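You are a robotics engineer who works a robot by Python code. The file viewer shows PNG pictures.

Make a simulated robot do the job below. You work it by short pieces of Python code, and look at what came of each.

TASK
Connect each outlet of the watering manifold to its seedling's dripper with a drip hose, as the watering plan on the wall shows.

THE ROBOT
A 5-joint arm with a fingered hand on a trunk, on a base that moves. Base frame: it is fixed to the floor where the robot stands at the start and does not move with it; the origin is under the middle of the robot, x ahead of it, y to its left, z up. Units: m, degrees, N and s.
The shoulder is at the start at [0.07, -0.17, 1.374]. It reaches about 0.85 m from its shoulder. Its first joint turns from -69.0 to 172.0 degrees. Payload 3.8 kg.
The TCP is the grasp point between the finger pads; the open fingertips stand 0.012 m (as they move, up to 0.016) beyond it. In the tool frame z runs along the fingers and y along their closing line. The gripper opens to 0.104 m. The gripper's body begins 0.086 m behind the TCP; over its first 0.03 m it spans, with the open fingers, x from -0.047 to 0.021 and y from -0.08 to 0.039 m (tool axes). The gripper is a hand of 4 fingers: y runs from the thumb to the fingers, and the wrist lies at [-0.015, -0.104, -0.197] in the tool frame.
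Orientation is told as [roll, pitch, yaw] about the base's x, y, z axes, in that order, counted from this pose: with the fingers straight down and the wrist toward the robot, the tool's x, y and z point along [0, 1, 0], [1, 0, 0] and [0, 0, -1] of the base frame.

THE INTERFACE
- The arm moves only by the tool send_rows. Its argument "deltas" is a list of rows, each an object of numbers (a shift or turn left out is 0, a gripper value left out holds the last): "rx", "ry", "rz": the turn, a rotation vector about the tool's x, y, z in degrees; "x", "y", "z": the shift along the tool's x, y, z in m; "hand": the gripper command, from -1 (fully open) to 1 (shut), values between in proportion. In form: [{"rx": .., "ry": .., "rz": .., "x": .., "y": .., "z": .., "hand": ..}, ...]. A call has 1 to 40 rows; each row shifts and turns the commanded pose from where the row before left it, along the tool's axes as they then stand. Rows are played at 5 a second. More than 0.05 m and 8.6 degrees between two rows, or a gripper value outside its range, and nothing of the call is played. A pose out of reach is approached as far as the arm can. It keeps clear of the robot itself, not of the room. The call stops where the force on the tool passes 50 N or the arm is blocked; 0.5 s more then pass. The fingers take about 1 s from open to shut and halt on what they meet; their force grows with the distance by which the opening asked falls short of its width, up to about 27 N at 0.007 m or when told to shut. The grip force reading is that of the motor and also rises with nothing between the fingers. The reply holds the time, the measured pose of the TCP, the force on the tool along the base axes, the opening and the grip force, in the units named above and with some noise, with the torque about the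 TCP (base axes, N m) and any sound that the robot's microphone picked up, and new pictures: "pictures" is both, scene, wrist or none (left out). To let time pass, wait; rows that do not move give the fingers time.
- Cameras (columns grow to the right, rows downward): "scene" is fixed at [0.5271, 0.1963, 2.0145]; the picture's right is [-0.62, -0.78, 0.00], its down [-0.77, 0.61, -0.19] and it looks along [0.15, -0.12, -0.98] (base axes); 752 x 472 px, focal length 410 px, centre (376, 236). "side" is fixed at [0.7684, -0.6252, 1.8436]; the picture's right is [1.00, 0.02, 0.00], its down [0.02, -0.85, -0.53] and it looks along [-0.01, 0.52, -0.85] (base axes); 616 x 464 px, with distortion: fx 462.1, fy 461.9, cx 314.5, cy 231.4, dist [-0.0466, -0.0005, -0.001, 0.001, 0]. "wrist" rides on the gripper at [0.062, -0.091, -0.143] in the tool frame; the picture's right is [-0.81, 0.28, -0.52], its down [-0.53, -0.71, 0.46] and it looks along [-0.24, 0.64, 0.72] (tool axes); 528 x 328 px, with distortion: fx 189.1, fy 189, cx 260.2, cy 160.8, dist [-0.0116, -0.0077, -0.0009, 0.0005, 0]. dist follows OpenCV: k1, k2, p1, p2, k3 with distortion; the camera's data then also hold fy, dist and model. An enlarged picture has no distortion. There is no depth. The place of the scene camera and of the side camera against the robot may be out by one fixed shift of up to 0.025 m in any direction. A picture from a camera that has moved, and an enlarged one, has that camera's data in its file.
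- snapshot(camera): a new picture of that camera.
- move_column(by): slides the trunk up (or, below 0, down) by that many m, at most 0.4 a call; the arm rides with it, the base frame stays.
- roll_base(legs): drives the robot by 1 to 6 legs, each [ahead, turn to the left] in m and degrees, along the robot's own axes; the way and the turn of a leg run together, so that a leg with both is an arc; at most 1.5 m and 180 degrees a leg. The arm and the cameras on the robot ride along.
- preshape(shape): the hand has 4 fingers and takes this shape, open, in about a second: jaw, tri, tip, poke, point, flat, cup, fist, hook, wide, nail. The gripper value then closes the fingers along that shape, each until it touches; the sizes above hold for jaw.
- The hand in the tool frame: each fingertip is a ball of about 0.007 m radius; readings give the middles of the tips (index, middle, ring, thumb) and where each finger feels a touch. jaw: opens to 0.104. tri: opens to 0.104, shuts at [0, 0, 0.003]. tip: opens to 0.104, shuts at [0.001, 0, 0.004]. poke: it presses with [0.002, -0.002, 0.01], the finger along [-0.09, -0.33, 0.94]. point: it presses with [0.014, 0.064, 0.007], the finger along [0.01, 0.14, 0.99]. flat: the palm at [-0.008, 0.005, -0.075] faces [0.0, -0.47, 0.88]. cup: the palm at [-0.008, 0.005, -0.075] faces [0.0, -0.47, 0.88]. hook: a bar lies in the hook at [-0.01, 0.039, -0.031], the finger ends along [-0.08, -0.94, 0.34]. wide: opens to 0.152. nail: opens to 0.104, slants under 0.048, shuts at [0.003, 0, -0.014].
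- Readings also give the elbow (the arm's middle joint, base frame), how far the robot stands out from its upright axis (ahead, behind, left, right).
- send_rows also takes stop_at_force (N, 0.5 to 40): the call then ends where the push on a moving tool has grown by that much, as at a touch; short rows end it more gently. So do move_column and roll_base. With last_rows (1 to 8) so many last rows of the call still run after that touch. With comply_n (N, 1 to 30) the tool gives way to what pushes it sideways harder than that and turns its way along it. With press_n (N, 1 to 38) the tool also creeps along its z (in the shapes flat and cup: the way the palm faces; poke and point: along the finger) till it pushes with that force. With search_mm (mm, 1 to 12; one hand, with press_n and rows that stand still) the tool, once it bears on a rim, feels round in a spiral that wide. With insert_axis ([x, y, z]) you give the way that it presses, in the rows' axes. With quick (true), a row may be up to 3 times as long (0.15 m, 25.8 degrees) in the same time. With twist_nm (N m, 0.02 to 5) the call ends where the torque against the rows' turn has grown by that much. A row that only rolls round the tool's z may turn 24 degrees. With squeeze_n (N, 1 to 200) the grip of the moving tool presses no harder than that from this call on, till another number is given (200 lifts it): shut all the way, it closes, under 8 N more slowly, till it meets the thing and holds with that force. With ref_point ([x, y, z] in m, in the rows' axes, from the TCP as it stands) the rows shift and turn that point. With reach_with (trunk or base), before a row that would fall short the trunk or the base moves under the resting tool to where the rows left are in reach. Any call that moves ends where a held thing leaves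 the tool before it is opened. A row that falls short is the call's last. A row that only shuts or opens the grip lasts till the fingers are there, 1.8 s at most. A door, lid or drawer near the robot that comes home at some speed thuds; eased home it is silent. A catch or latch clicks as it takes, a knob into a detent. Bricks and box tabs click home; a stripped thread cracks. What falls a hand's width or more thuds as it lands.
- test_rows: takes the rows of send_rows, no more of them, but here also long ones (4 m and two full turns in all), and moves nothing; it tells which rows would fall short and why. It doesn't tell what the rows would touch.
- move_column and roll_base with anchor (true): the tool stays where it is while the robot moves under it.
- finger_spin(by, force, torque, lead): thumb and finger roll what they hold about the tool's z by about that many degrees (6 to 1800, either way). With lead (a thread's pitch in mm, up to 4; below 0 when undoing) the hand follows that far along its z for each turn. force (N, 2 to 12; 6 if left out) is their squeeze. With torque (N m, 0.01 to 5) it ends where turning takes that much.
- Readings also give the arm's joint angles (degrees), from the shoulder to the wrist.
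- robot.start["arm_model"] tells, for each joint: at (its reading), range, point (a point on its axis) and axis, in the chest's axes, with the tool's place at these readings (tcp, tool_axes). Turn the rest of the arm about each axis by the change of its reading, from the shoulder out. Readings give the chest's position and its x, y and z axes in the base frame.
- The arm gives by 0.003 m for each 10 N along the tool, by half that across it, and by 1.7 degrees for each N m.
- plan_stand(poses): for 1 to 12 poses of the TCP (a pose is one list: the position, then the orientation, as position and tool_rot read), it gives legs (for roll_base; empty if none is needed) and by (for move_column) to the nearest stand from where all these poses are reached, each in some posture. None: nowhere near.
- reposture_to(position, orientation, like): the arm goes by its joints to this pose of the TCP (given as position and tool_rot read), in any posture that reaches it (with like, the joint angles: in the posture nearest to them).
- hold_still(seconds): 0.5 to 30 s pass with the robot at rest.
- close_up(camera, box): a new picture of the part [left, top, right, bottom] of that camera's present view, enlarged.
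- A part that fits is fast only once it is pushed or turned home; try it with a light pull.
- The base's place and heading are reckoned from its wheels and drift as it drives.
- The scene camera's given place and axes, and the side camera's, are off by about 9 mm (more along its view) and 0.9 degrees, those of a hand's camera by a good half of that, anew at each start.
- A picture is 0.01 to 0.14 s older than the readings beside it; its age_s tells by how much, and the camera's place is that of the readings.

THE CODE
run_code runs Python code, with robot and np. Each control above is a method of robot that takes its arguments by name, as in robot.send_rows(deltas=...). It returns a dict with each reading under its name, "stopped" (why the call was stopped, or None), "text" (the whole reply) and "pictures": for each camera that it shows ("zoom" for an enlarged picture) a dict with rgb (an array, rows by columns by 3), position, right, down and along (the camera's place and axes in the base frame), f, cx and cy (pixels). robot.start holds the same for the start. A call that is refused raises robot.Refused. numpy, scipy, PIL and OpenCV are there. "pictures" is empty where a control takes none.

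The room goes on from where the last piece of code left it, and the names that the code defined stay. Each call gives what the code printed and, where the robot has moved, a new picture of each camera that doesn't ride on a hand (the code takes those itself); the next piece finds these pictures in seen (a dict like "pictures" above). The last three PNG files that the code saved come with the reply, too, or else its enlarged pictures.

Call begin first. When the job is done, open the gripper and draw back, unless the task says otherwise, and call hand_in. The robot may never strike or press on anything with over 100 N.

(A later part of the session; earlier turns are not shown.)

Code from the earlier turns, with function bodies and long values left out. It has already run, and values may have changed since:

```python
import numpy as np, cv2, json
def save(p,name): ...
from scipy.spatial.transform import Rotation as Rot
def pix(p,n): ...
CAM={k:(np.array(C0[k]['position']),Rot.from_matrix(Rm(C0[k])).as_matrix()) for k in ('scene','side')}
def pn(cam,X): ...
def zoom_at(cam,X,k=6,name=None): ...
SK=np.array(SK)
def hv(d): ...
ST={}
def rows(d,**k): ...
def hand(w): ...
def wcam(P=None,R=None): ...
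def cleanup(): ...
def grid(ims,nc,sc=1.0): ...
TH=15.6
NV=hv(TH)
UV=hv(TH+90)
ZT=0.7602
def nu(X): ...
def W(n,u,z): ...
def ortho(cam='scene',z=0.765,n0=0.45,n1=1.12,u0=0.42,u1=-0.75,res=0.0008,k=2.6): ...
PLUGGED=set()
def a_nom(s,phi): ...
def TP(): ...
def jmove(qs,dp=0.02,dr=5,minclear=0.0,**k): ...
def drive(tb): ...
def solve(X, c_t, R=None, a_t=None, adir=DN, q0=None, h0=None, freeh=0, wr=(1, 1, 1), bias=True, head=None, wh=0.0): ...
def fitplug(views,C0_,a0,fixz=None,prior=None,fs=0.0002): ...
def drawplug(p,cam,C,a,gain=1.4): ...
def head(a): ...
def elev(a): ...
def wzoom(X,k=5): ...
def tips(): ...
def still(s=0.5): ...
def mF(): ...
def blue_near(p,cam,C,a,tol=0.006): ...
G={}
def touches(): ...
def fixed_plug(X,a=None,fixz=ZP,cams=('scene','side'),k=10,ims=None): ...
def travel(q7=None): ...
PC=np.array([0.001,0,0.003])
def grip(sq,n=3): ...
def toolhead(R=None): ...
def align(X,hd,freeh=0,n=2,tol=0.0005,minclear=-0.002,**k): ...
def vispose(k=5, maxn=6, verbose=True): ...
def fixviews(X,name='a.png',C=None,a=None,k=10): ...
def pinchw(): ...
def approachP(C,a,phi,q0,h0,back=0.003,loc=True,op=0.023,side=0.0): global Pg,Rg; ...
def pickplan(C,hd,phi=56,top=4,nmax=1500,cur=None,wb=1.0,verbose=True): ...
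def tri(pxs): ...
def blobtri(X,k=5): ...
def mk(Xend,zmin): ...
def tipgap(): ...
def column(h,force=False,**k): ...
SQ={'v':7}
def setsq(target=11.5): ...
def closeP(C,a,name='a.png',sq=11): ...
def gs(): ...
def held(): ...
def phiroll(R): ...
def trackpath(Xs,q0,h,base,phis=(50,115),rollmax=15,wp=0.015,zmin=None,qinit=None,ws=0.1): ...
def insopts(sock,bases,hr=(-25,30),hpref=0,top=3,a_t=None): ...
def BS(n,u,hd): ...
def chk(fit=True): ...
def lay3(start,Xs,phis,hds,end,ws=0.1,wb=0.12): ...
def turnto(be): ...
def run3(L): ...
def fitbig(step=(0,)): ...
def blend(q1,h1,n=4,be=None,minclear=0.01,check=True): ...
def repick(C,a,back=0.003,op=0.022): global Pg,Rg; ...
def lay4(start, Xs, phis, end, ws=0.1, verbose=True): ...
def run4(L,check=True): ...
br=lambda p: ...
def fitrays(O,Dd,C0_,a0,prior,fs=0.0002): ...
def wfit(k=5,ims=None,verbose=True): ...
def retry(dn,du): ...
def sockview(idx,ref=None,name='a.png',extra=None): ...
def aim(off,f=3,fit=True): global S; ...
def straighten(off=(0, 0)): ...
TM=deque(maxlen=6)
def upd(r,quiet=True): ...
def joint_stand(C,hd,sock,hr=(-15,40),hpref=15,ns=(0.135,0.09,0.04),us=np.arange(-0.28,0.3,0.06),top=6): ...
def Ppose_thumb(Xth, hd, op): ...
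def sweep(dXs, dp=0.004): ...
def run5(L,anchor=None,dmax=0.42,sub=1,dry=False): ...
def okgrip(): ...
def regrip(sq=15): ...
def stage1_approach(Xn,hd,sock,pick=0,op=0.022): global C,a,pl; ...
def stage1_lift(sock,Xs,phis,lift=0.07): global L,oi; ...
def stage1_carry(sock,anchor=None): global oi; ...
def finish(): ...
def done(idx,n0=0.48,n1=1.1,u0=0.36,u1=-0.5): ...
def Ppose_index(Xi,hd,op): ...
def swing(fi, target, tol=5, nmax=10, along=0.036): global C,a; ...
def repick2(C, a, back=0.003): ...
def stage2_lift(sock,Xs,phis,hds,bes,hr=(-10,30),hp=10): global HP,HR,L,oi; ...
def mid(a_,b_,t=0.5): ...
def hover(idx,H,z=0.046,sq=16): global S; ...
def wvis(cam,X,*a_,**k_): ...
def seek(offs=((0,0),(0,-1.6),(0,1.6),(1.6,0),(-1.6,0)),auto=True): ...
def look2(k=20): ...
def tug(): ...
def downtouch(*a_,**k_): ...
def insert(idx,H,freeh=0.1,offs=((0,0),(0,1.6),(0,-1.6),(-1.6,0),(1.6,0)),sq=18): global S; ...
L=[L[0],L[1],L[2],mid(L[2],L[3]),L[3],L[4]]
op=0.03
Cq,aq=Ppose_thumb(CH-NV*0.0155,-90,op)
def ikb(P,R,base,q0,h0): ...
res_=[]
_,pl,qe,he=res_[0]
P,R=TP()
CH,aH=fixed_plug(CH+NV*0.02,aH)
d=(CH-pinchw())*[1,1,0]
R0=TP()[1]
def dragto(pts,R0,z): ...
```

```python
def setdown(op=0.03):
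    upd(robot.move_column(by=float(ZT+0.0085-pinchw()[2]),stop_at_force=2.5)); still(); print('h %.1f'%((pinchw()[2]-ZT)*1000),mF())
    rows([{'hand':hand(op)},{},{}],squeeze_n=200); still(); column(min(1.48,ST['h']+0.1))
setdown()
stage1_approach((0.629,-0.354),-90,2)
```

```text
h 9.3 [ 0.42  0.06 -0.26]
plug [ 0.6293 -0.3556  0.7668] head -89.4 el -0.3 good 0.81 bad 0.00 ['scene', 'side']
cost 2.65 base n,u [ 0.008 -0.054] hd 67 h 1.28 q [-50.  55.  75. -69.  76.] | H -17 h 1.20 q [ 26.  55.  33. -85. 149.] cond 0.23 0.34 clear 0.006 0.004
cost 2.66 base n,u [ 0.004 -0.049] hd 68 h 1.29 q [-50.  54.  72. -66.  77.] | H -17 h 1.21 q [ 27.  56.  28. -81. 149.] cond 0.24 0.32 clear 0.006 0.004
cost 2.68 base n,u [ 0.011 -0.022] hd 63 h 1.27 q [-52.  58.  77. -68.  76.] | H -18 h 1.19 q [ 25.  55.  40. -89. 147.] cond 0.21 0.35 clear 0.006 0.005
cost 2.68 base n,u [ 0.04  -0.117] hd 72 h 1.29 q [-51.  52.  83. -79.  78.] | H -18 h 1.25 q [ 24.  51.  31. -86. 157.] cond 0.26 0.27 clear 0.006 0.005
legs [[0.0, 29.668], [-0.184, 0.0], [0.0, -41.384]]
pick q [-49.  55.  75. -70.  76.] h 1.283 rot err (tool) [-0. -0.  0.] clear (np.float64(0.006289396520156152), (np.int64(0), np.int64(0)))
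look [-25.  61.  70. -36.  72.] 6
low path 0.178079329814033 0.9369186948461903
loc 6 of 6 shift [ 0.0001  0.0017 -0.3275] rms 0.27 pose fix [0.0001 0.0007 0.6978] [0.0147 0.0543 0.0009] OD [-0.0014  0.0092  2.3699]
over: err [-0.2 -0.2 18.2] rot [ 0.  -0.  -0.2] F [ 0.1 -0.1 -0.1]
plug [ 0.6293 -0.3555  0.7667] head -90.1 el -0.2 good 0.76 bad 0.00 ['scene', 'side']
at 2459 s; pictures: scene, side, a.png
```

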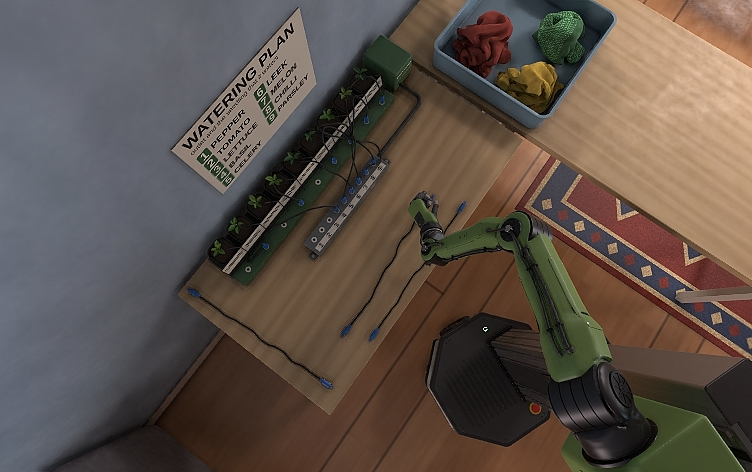

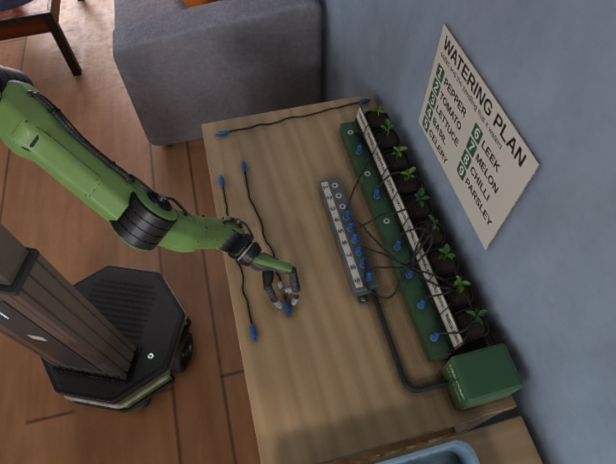

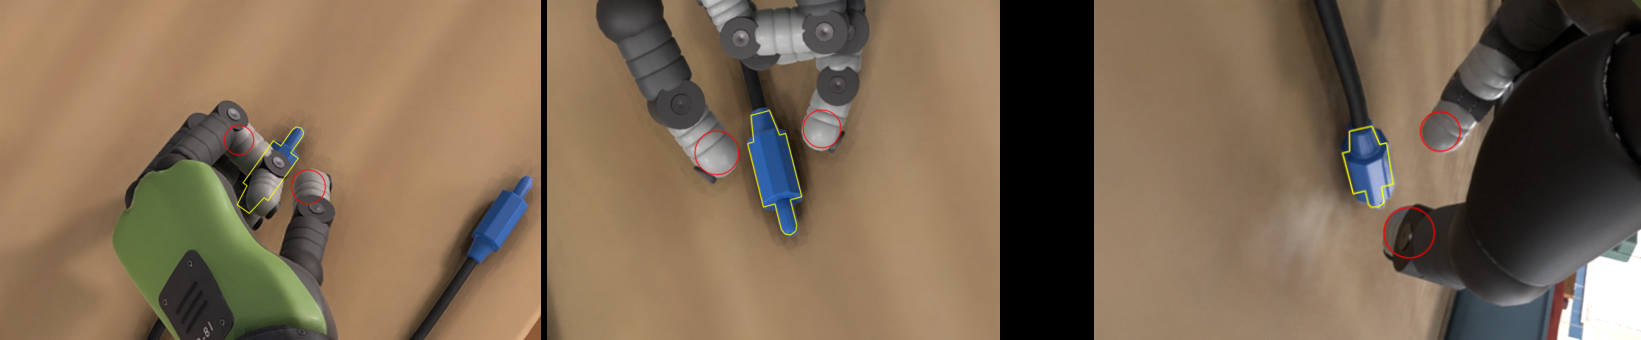

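```python
if stage1_lift(2,[W(0.675,-0.297,0.865),W(0.73,-0.227,0.875),W(0.785,-0.147,0.885)],[38,15,-12]):
    run5(L,dry=True)
    if G['bad']<0.05 and G['good']>0.33:
        HR=(-28,-12);HP=-19; stage1_carry(2)
```

```text
down: pinch h 7.0 F [-0.2  0.6  1.8] stop
touch [([2.5, 20.4, 12.9], 'z 0.3'), None, None, None]
touch [([2.0, 9.7, 7.2], 'z 3.8'), None, None, ([1.2, -10.2, 3.3], 'z 6.6')]
g 6.9 F [0.37 0.   1.97]
hand c [-0.5 -0.1  5.7] ay 0.016 theta -33.1 good 0.42 bad 0.00 | el -0.8 head -88 | g 6.9 delta idx -0.1 th 1.7 along -3.4
hand c [-0.8 -1.3  5.7] ay 0.012 theta -35.0 good 0.42 bad 0.00 | el 1.1 head -89 | g 2.8 delta idx -0.7 th 1.8 along -3.4
squeeze asked 25.3 got 11.3 w 10.8 tips dx 1.5 dz 0.7
hand c [-0.5 -1.3  5.5] ay 0.015 theta -35.0 good 0.45 bad 0.00 | el 1.0 head -88 | g 11.3 delta idx 0.5 th 2.1 along -3.1
touch [([0.3, 5.7, 2.7], 'z 11.7'), None, None, ([-0.7, -8.9, 2.8], 'z 12.4')]
delta 1.3
True tips d [ 1.5 23.7  0.7] w 10.8 g 11.3
hand c [-0.6 -1.4  5.3] ay 0.013 theta -35.6 good 0.39 bad 0.00 | el 1.7 head -88 | g 11.6 delta idx 0.4 th 2.0 along -3.1
tips d [ 1.5 23.7  0.7] w 10.8 g 11.6 [ 0.63  -0.35   0.802]
hand c [-0.4 -1.6  5.1] ay 0.013 theta -35.9 good 0.43 bad 0.00 | el 2.0 head -88 | g 11.6 delta idx 0.3 th 2.0 along -2.7
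tips d [ 1.5 23.7  0.7] w 10.8 g 11.6 [ 0.632 -0.351  0.843]
   cost 0.55 base n,u [ 0.008 -0.056] hd 67 | H -19 h 1.19 q [ 26.  56.  36. -88. 152.] cond 0.35 clear 0.005
   cost 0.61 base n,u [ 0.008 -0.056] hd 67 | H -22 h 1.15 q [ 28.  57.  38. -94. 151.] cond 0.38 clear 0.007
   cost 0.72 base n,u [ 0.008 -0.056] hd 67 | H -24 h 1.12 q [ 30.  59.  40. -99. 150.] cond 0.41 clear 0.007
[-32.  53.  66. -74.  91.] h 1.39 beta 66 X [ 0.674 -0.296  0.868] phi 38 roll 17 plug head -105 el -16 clear 0.103
[-13.  51.  56. -78. 107.] h 1.39 beta 65 X [ 0.729 -0.226  0.878] phi 12 roll 23 plug head -118 el -38 clear 0.105
[  6.  51.  47. -83. 127.] h 1.36 beta 66 X [ 0.784 -0.146  0.887] phi -15 roll 17 plug head -130 el -62 clear 0.083
[ 26.  56.  36. -88. 152.] h 1.23 beta 67 X [ 0.84  -0.111  0.855] phi -36 roll -1 plug head -0 el -90 clear 0.031
1 [((1, 0, 2), 0, np.float64(0.103))]
1 [((0, 1, 2), 0, np.float64(0.104))]
1 [((0, 2, 1), 0, np.float64(0.083))]
1 [((0, 2, 1), 0, np.float64(0.031))]
tips d [ 1.5 23.7  0.7] w 10.8 g 11.4 [ 0.675 -0.299  0.866]
tips d [ 1.5 23.7  0.7] w 10.8 g 11.6 [ 0.731 -0.22   0.876]
hand c [-0.5 -1.8  4.1] ay 0.042 theta -41.4 good 0.53 bad 0.00 | el -32.2 head -119 | g 11.6 delta idx -0.1 th 1.5 along -1.9
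tips d [ 1.3 21.9  1.7] w 10.7 g 11.3 [ 0.785 -0.148  0.889]
hand c [-1.  -1.7  4.8] ay 0.034 theta -46.8 good 0.59 bad 0.00 | el -53.1 head -141 | g 10.9 delta idx -0.3 th 1.8 along -2.3
   cost 0.62 base n,u [ 0.008 -0.056] hd 64 | H -18 h 1.09 q [  19.   60.   60. -103.  158.] cond 0.43 clear 0.008
   cost 0.73 base n,u [ 0.008 -0.056] hd 64 | H -16 h 1.12 q [ 16.  58.  59. -98. 160.] cond 0.39 clear 0.007
tips d [ 1.2 23.5  0.4] w 10.4 g 11.6 [ 0.842 -0.112  0.853]
hand c [-4.4 -1.7  2.6] ay -0.006 theta -84.1 good 0.25 bad 0.00 | el -52.6 head 157 | g 11.6 delta idx -1.3 th -0.7 along -5.7
loc 3 of 3 shift [ 0.0006 -0.0024  0.0266] rms 0.41 pose fix [ 0.0002 -0.001  -0.7835] [-0.0511 -0.0879 -0.0005] OD [-0.0008  0.0067  2.3965]
hand c [-4.4 -1.7  2.3] ay -0.005 theta -85.3 good 0.25 bad 0.00 | el -51.4 head 157 | g 11.6 delta idx -1.5 th -1.0 along -5.7
at 2491 s; pictures: scene, side, a.png
```

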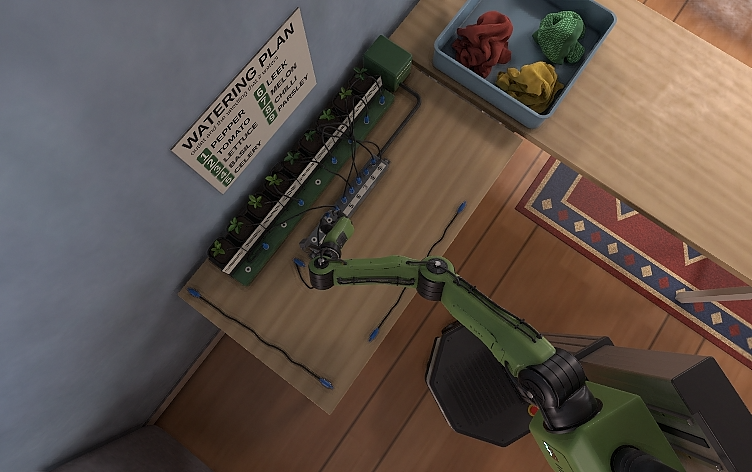

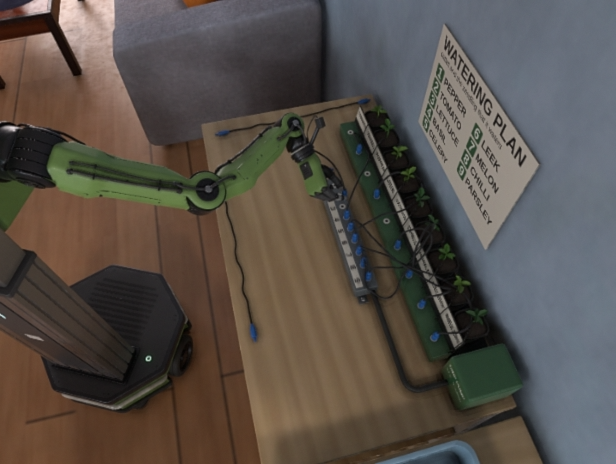

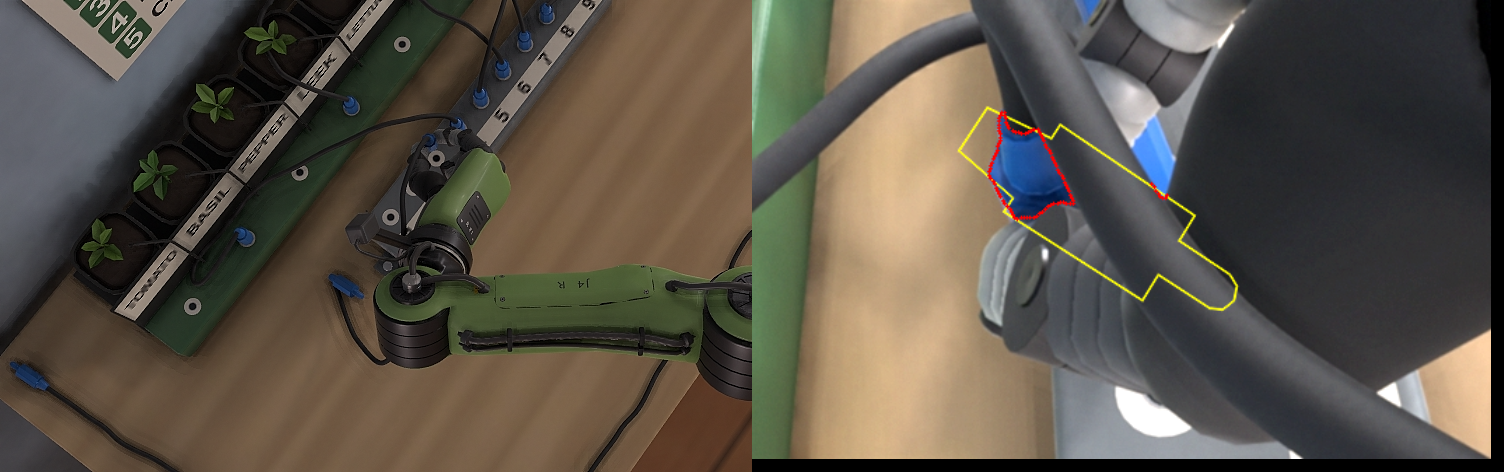

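```python
p=robot.snapshot(camera='wrist')['pictures']['wrist']
X=pinchw()
save(grid([np.clip(zoom_at('scene',X+UV*0.06-NV*0.03,5)['rgb']*1.5,0,255).astype(np.uint8),np.clip(zoom_at('side',X+UV*0.05-NV*0.03,5)['rgb']*1.5,0,255).astype(np.uint8)],2),'a.png')
save(np.clip(cv2.resize(p['rgb'],None,fx=2.4,fy=2.4,interpolation=cv2.INTER_CUBIC)*1.4,0,255).astype(np.uint8),'b.png')
G['a']=a_nom(-1,90-50); G['c']=np.array([-1,-1.7,4.8])*1e-3
P,R=TP(); Cw=P+R@G['c']; aw=R@G['a']; fixviews(Cw,'c.png',Cw,aw,k=16); cleanup()
```

```text
at 2491 s; pictures: a.png, b.png, c.png
```

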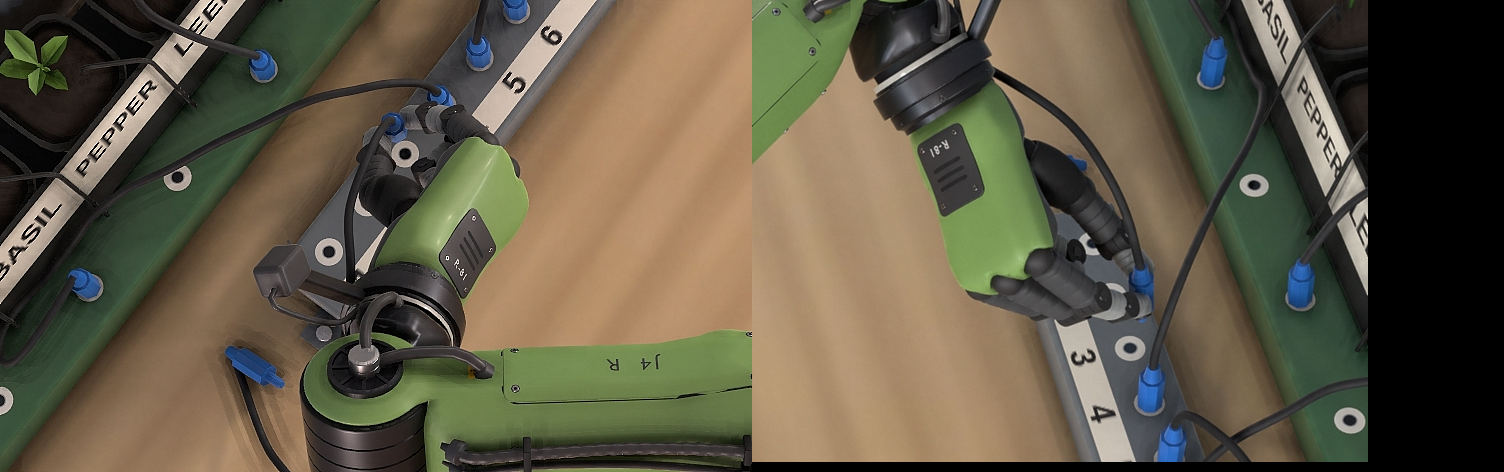

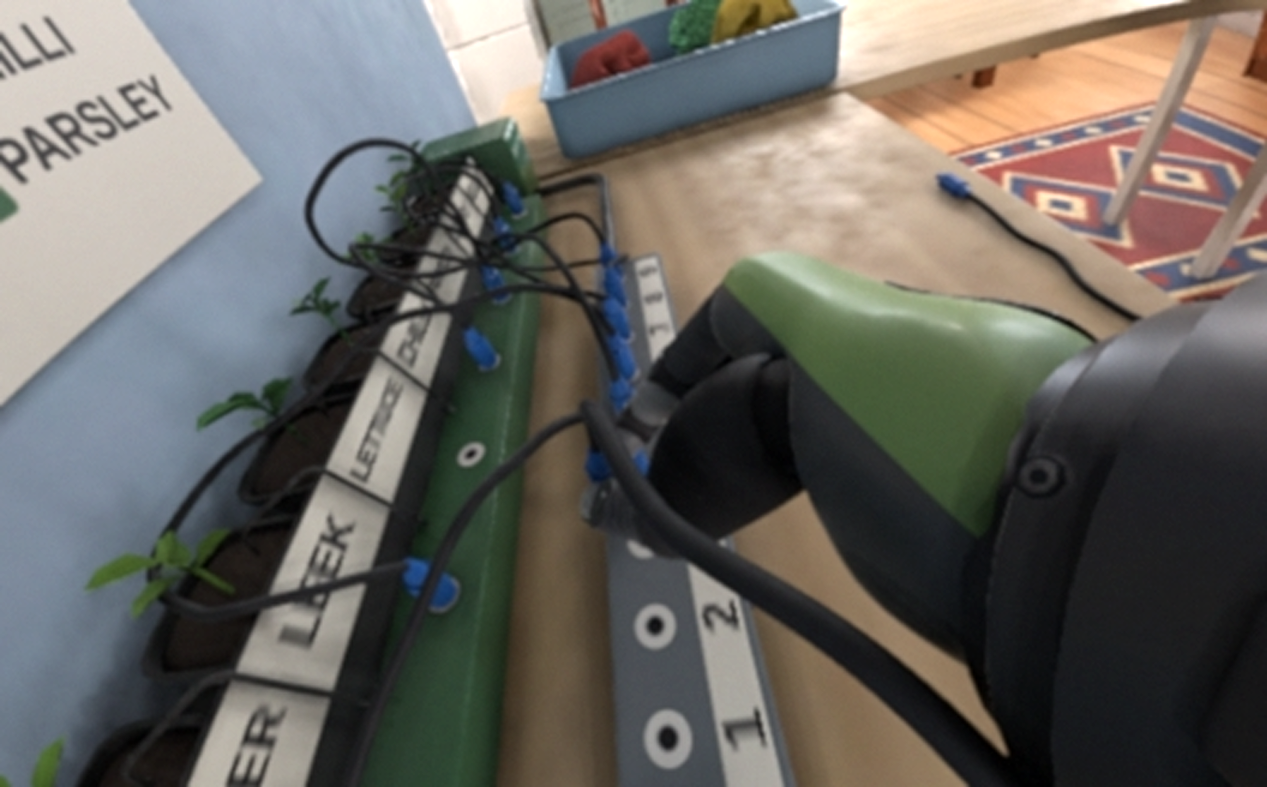

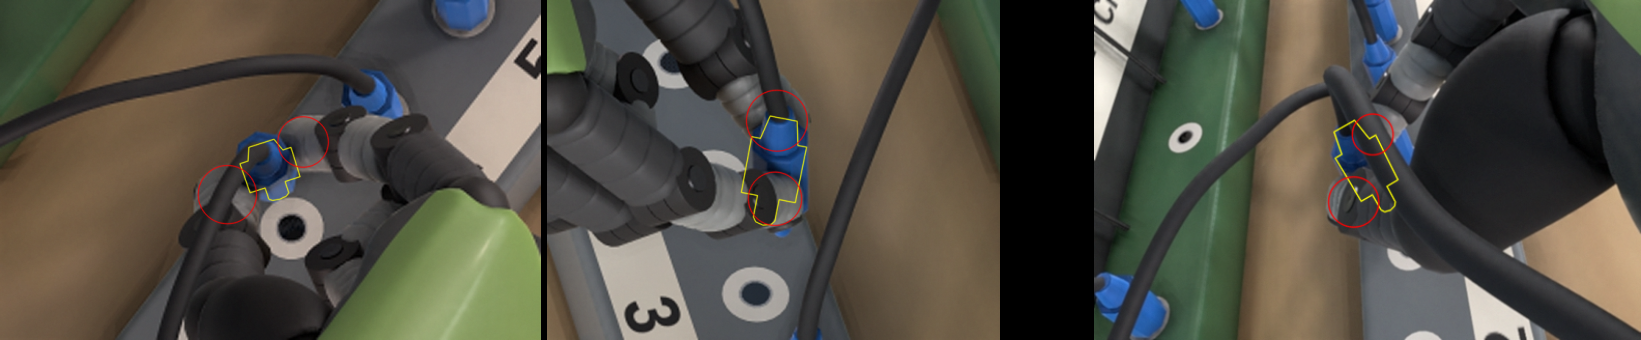

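```python
ims=[]
for c in CAM:
    p=zoom_at(c,Cw+aw*0.006,32); ims.append(np.clip(drawplug(p,c,Cw,aw).astype(float)*1.5,0,255).astype(np.uint8))
save(grid(ims,2),'a.png'); cleanup()
```

```text
at 2491 s; pictures: a.png
```

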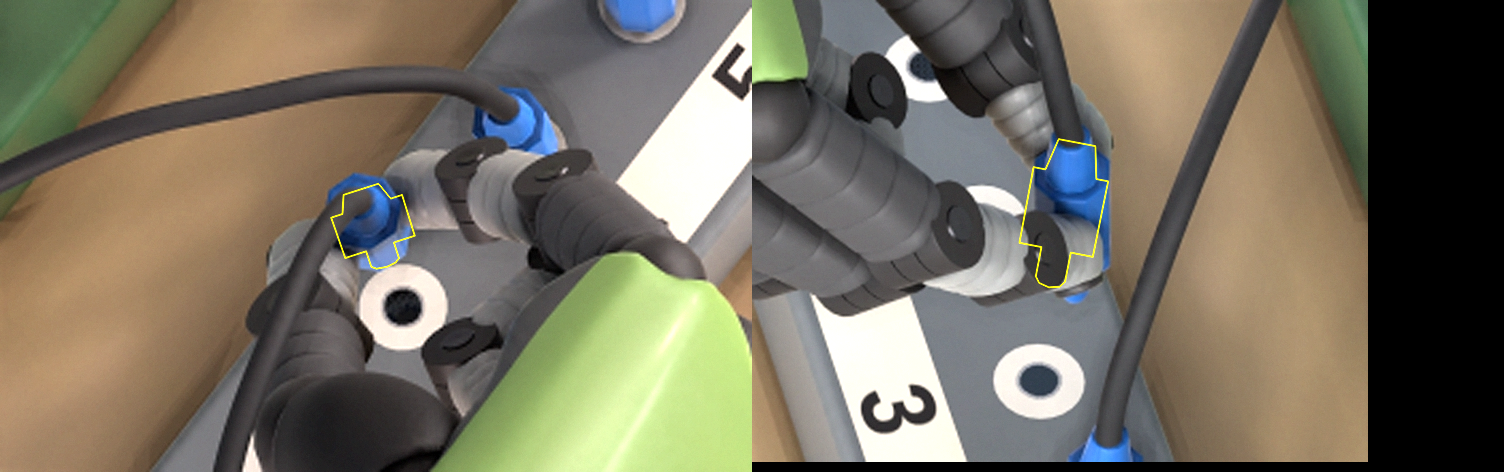

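```python
wfit_w=globals().get('wfit_w',wfit)
def wfit3(k=5,ims=None,verbose=True,usew=True):
    v=vispose(verbose=False); P,R=v if v is not None else TP(); C=P+R@G['c']; a=R@G['a']; views=[]; allv=[]
    if usew:
        cam,p=wzoom(TP()[0]+TP()[1]@G['c'],6); allv.append((wcam(P,R),p,0.0025))
    for c in CAM: allv.append((c,zoom_at(c,C,18),0.0035))
    for c,p,tol in allv:
        m=blue_near(p,c,C,a,tol)
        if not isinstance(c,str):
            n_,lab,st,cen=cv2.connectedComponentsWithStats(m.astype(np.uint8))
            if n_>1:
                uv=pix(p,pn(c,C-a*0.014))[0]; j=1+np.argmin(np.linalg.norm(cen[1:]-uv,axis=1)-np.sqrt(st[1:,4])*0.5); m=lab==j
        if m.sum()>300: views.append((c,p,m))
    i,t=tips(); pin=(i+t)/2
    def prior(C,a): ct=R.T@(C-P); at=R.T@a; return [(ct[1]-pin[1])/0.001,(at[1]-0.02)/0.04]
    C1,a1,g,bad=fitplug(views,C,a,prior=prior,fs=0.0003); c,at=R.T@(C1-P),R.T@a1
    G['c'],G['a'],G['good'],G['bad']=c,at,g,bad
    if verbose: print('fit3 (%d) c %s ay %.3f theta %.1f good %.2f bad %.2f | el %.1f head %.0f'%(len(views),(c*1000).round(1),at[1],np.degrees(np.arctan2(at[0],at[2])),g,bad,elev(a1),head(a1)))
    if ims is not None:
        for cc,p,_ in allv:
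            im=np.clip(drawplug(p,cc,C1,a1).astype(float)*1.3,0,255).astype(np.uint8)
            for v in views:
                if v[1] is p: cv2.drawContours(im,cv2.findContours(v[2].astype(np.uint8),cv2.RETR_EXTERNAL,cv2.CHAIN_APPROX_NONE)[0],-1,(255,0,0),1)
            H,Wd=im.shape[:2]; ims.append(cv2.resize(im[H//2-140:H//2+140,Wd//2-170:Wd//2+170],None,fx=1.6,fy=1.6))
    return c,at
G['a']=a_nom(-1,90-42); G['c']=np.array([0.3,-1.7,4.8])*1e-3
wfit3(); ims=[]; wfit3(ims=ims); save(grid(ims,3),'a.png'); g0=(G['c'].copy(),G['a'].copy()); wfit3(usew=False); G['c'],G['a']=g0; cleanup()
```

```text
fit3 (3) c [-0.1 -1.6  6.5] ay 0.053 theta -42.8 good 0.42 bad 0.00 | el -85.9 head -36
fit3 (3) c [-0.1 -1.6  6.6] ay 0.049 theta -42.9 good 0.42 bad 0.00 | el -86.1 head -33
fit3 (2) c [ 0.2 -1.5  6.3] ay 0.059 theta -43.0 good 0.48 bad 0.00 | el -86.1 head -42
at 2491 s; pictures: a.png
```

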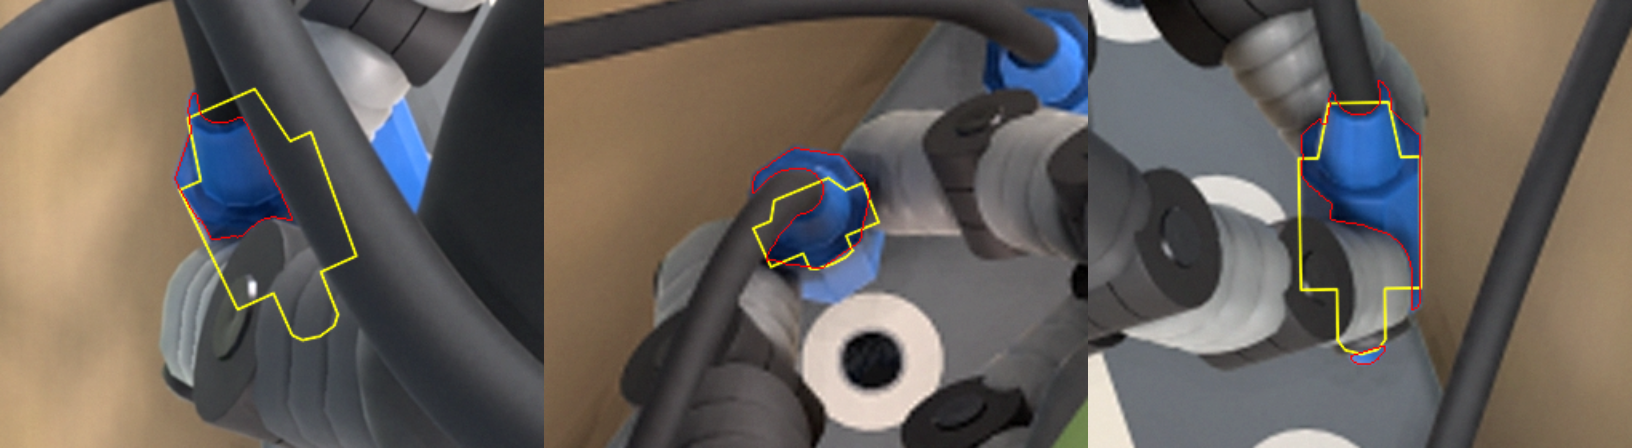

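```python
wfit=wfit3
S=SK[2].copy()
align(S+[0,0,0.022],-19,freeh=0.1,n=1); assert okgrip(); SQ['v']=18; grip(18,2); still(); wfit()
r=seek(offs=((0,0),(-1.6,0),(0,1.6),(0,-1.6),(1.6,0)),auto=False); print(r)
ims=[]; wfit3(ims=ims); save(grid(ims,3),'a.png'); cleanup()
```

```text
tip err [-0.5  0.4 -1.1] tilt 0.2 H -19 q [  22.6   57.9   54.9 -101.9  156.5] h 1.1486 F [-0.18 -0.13  0.18]
fit3 (3) c [-0.5 -0.9  6.8] ay -0.030 theta -42.7 good 0.43 bad 0.01 | el -85.4 head 68
fit3 (3) c [-0.5 -0.9  6.9] ay -0.029 theta -42.7 good 0.44 bad 0.01 | el -85.4 head 68
vtip lat [-0.3  1.8] depth -19.8 (rings)
vtip lat [-0.9 -1.4] depth -2.3 (rings)
vtip lat [0.2 1.3] depth -3.3 (rings)
vtip lat [-0.1 -1.2] depth -3.3 (rings)
vtip lat [-0.6  0.3] depth -2.3 (rings)
push stop  Fz 1.0 depth 4.3 lat [-0.1 -0.7] F nu [-0.2 -0.8  1.3] w 12.0 g 8.3 
fit3 (3) c [-0.7 -1.7  5.8] ay 0.056 theta -41.2 good 0.49 bad 0.00 | el -87.1 head -63
vtip lat [ 0.1 -0.5] depth 4.1 (rings)
tips d [ 0.4 23.2 -0.3] w 12.0 g 8.3
in
fit3 (3) c [-0.7 -1.8  5.8] ay 0.052 theta -41.2 good 0.47 bad 0.00 | el -87.2 head -59
at 2505 s; pictures: scene, side, a.png
```

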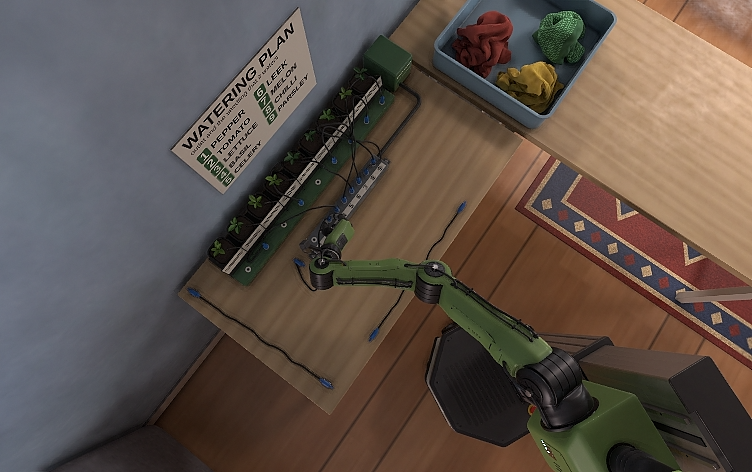

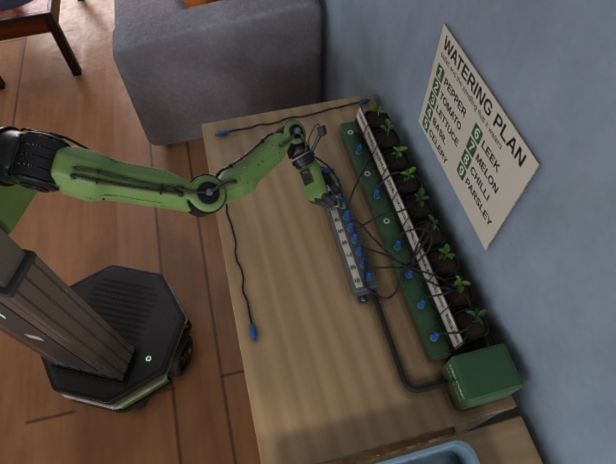

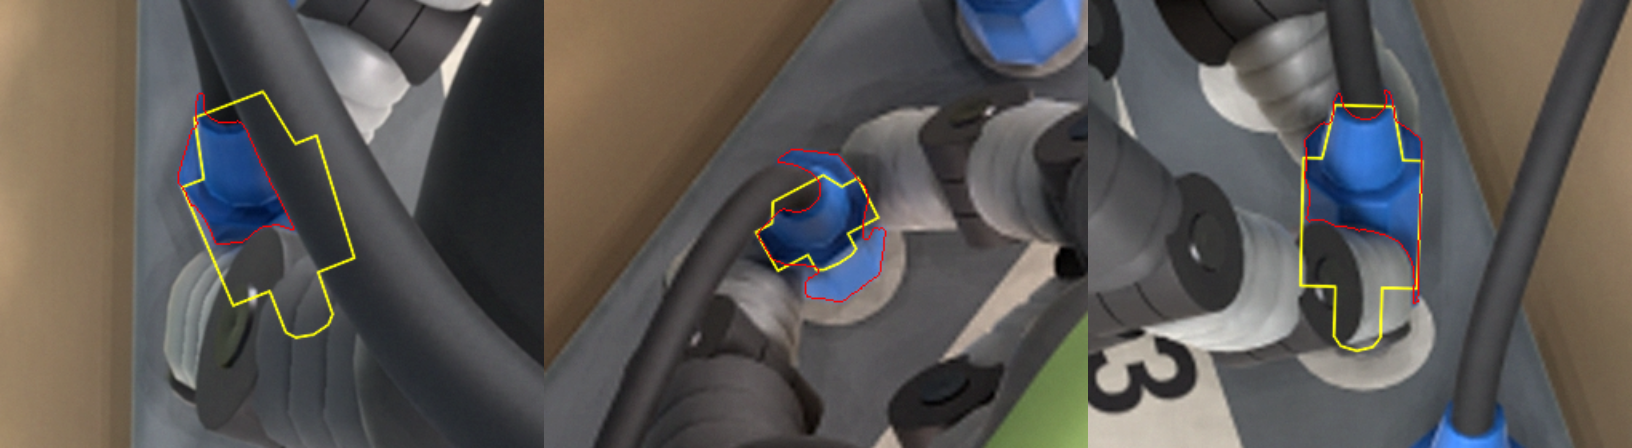

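```python
ok=finish(); print(ok)
ims=[]; wfit3(ims=ims); save(grid(ims,3),'a.png'); cleanup()
```

```text
push free  Fz 7.6 depth 8.1 lat [ 0.3 -0.8] F nu [ 0.3 -0.4  7.1] w 10.5 g 17.0 
fit3 (3) c [ 0.5 -1.5  5.1] ay 0.053 theta -41.6 good 0.48 bad 0.00 | el -87.5 head -58
vtip lat [ 0.3 -0.5] depth 7.9 (rings)
push free snap Fz 9.5 depth 12.8 lat [ 0.2 -1.7] F nu [-0.3 -1.5  9.5] w 10.5 g 17.4 
fit3 (3) c [ 1.4 -1.4  4.9] ay 0.034 theta -42.8 good 0.51 bad 0.00 | el -89.1 head -55
vtip lat [ 0.4 -0.5] depth 12.5 (rings)
touch [([1.9, 5.4, 2.1], 'z 50.1'), None, None, ([2.0, -8.7, 2.1], 'z 50.5')]
snapped True tips d [-0.2 22.   0.8] w 10.5 g 17.4
True
fit3 (3) c [ 1.  -1.5  6. ] ay 0.034 theta -42.7 good 0.46 bad 0.00 | el -89.0 head -49
at 2508 s; pictures: scene, side, a.png
```

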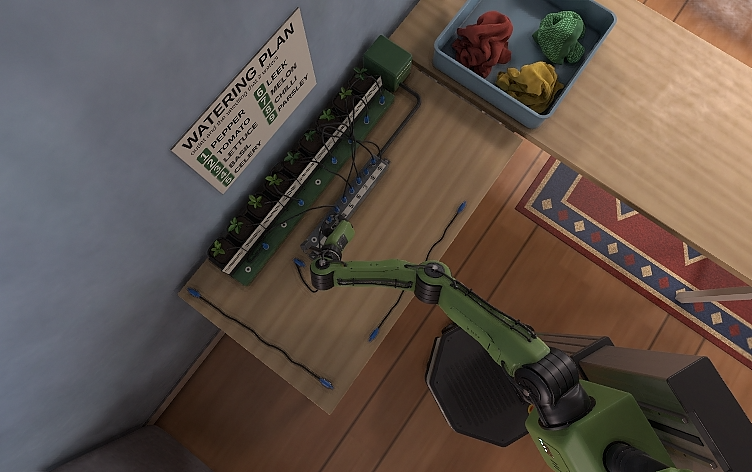

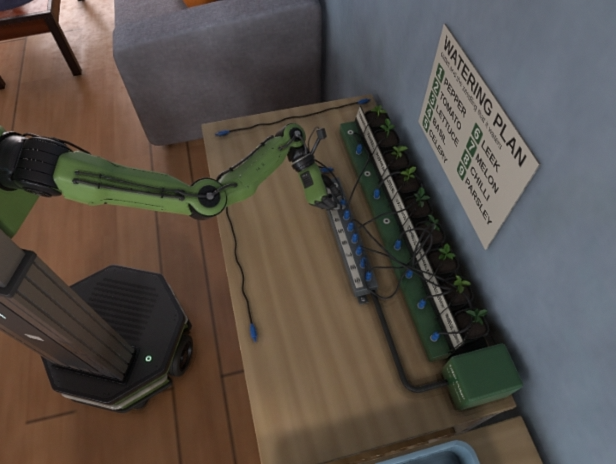

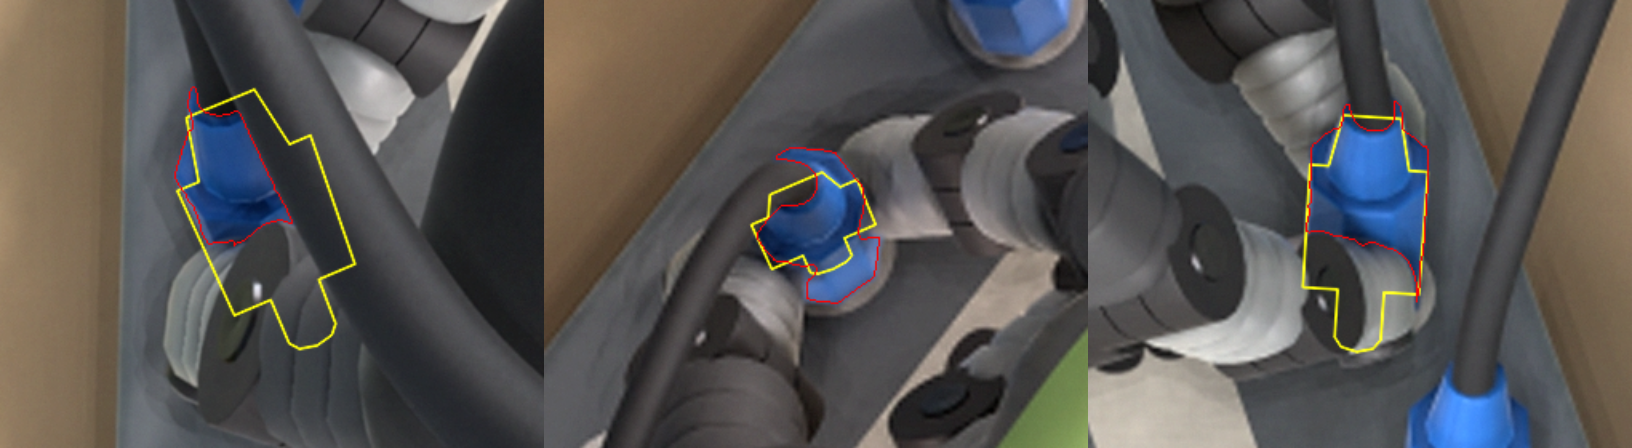

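```python
wfit=wfit_w
tug()
rows([{'hand':hand(0.021)},{},{}]); still(); touches()
P,R=TP()
q,_,P1,R1=solve(P-hv(TH+toolhead())*0.02+[0,0,0.014],np.zeros(3),R=R,wr=lambda v:v*[1,1,0.2]); jmove([q],dp=0.004,dr=2,minclear=-0.01); still(); print(nu(mF()).round(1))
PLUGGED.add(2); upd(robot.move_column(by=0.02,stop_at_force=3)); still()
P,R=TP(); q,_,P1,R1=solve(P-NV*0.03-UV*0.02,np.zeros(3),R=R,wr=lambda v:v*[1,1,0.2]); jmove([q],dp=0.004,dr=2,minclear=0.0); still(); print(nu(mF()).round(1))
r=upd(robot.move_column(by=0.13,stop_at_force=3)); still(); print(nu(mF()).round(1),nu(pinchw()).round(3))
X=SK[2]
save(grid([np.clip(zoom_at('scene',X+UV*0.06-NV*0.03,4)['rgb']*1.5,0,255).astype(np.uint8),np.clip(zoom_at('side',X+UV*0.05-NV*0.03+[0,0,0.05],4)['rgb']*1.5,0,255).astype(np.uint8)],2),'a.png'); cleanup()
```

```text
tug Fz -2.2 after 2 steps
[ 0.3  0.  -0.2]
[ 0.  -0.3  0.3]
[-0.1 -0.1 -0. ] [ 0.79  -0.125  0.975]
at 2535 s; pictures: scene, side, a.png
```

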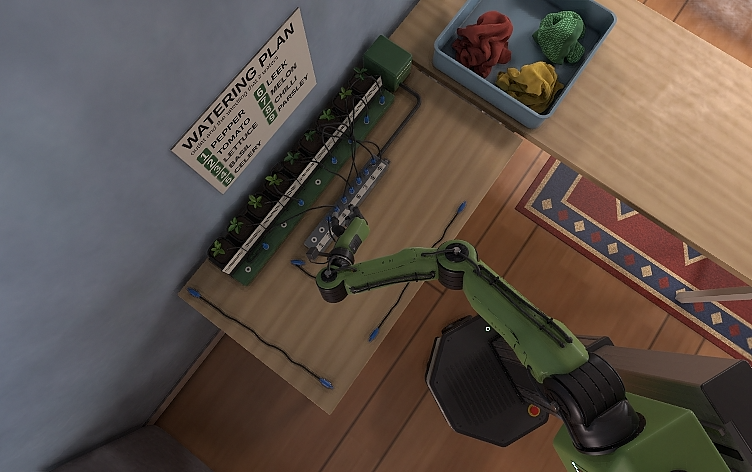

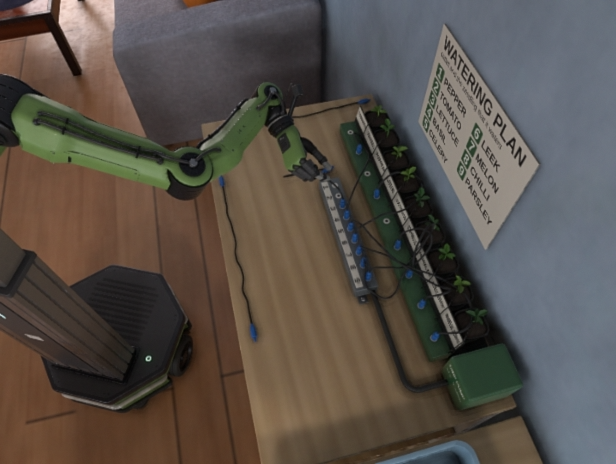

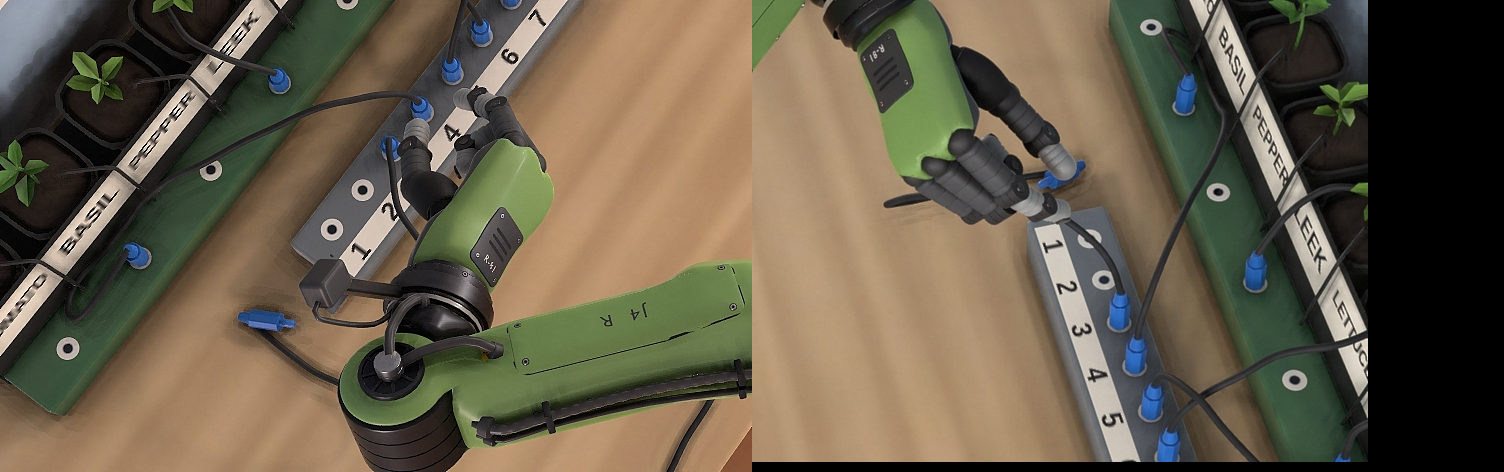

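```python
column(1.42); travel(); still(1)
save(ortho(n0=0.48,n1=1.1,u0=0.36,u1=-0.5,res=0.0006,k=3.5),'a.png')
X=W(0.79,0.0,0.79)
save(grid([np.clip(zoom_at('scene',X,5)['rgb']*1.5,0,255).astype(np.uint8),np.clip(zoom_at('side',X,5)['rgb']*1.5,0,255).astype(np.uint8)],2),'b.png'); cleanup()
```

```text
at 2544 s; pictures: scene, side, a.png, b.png
```

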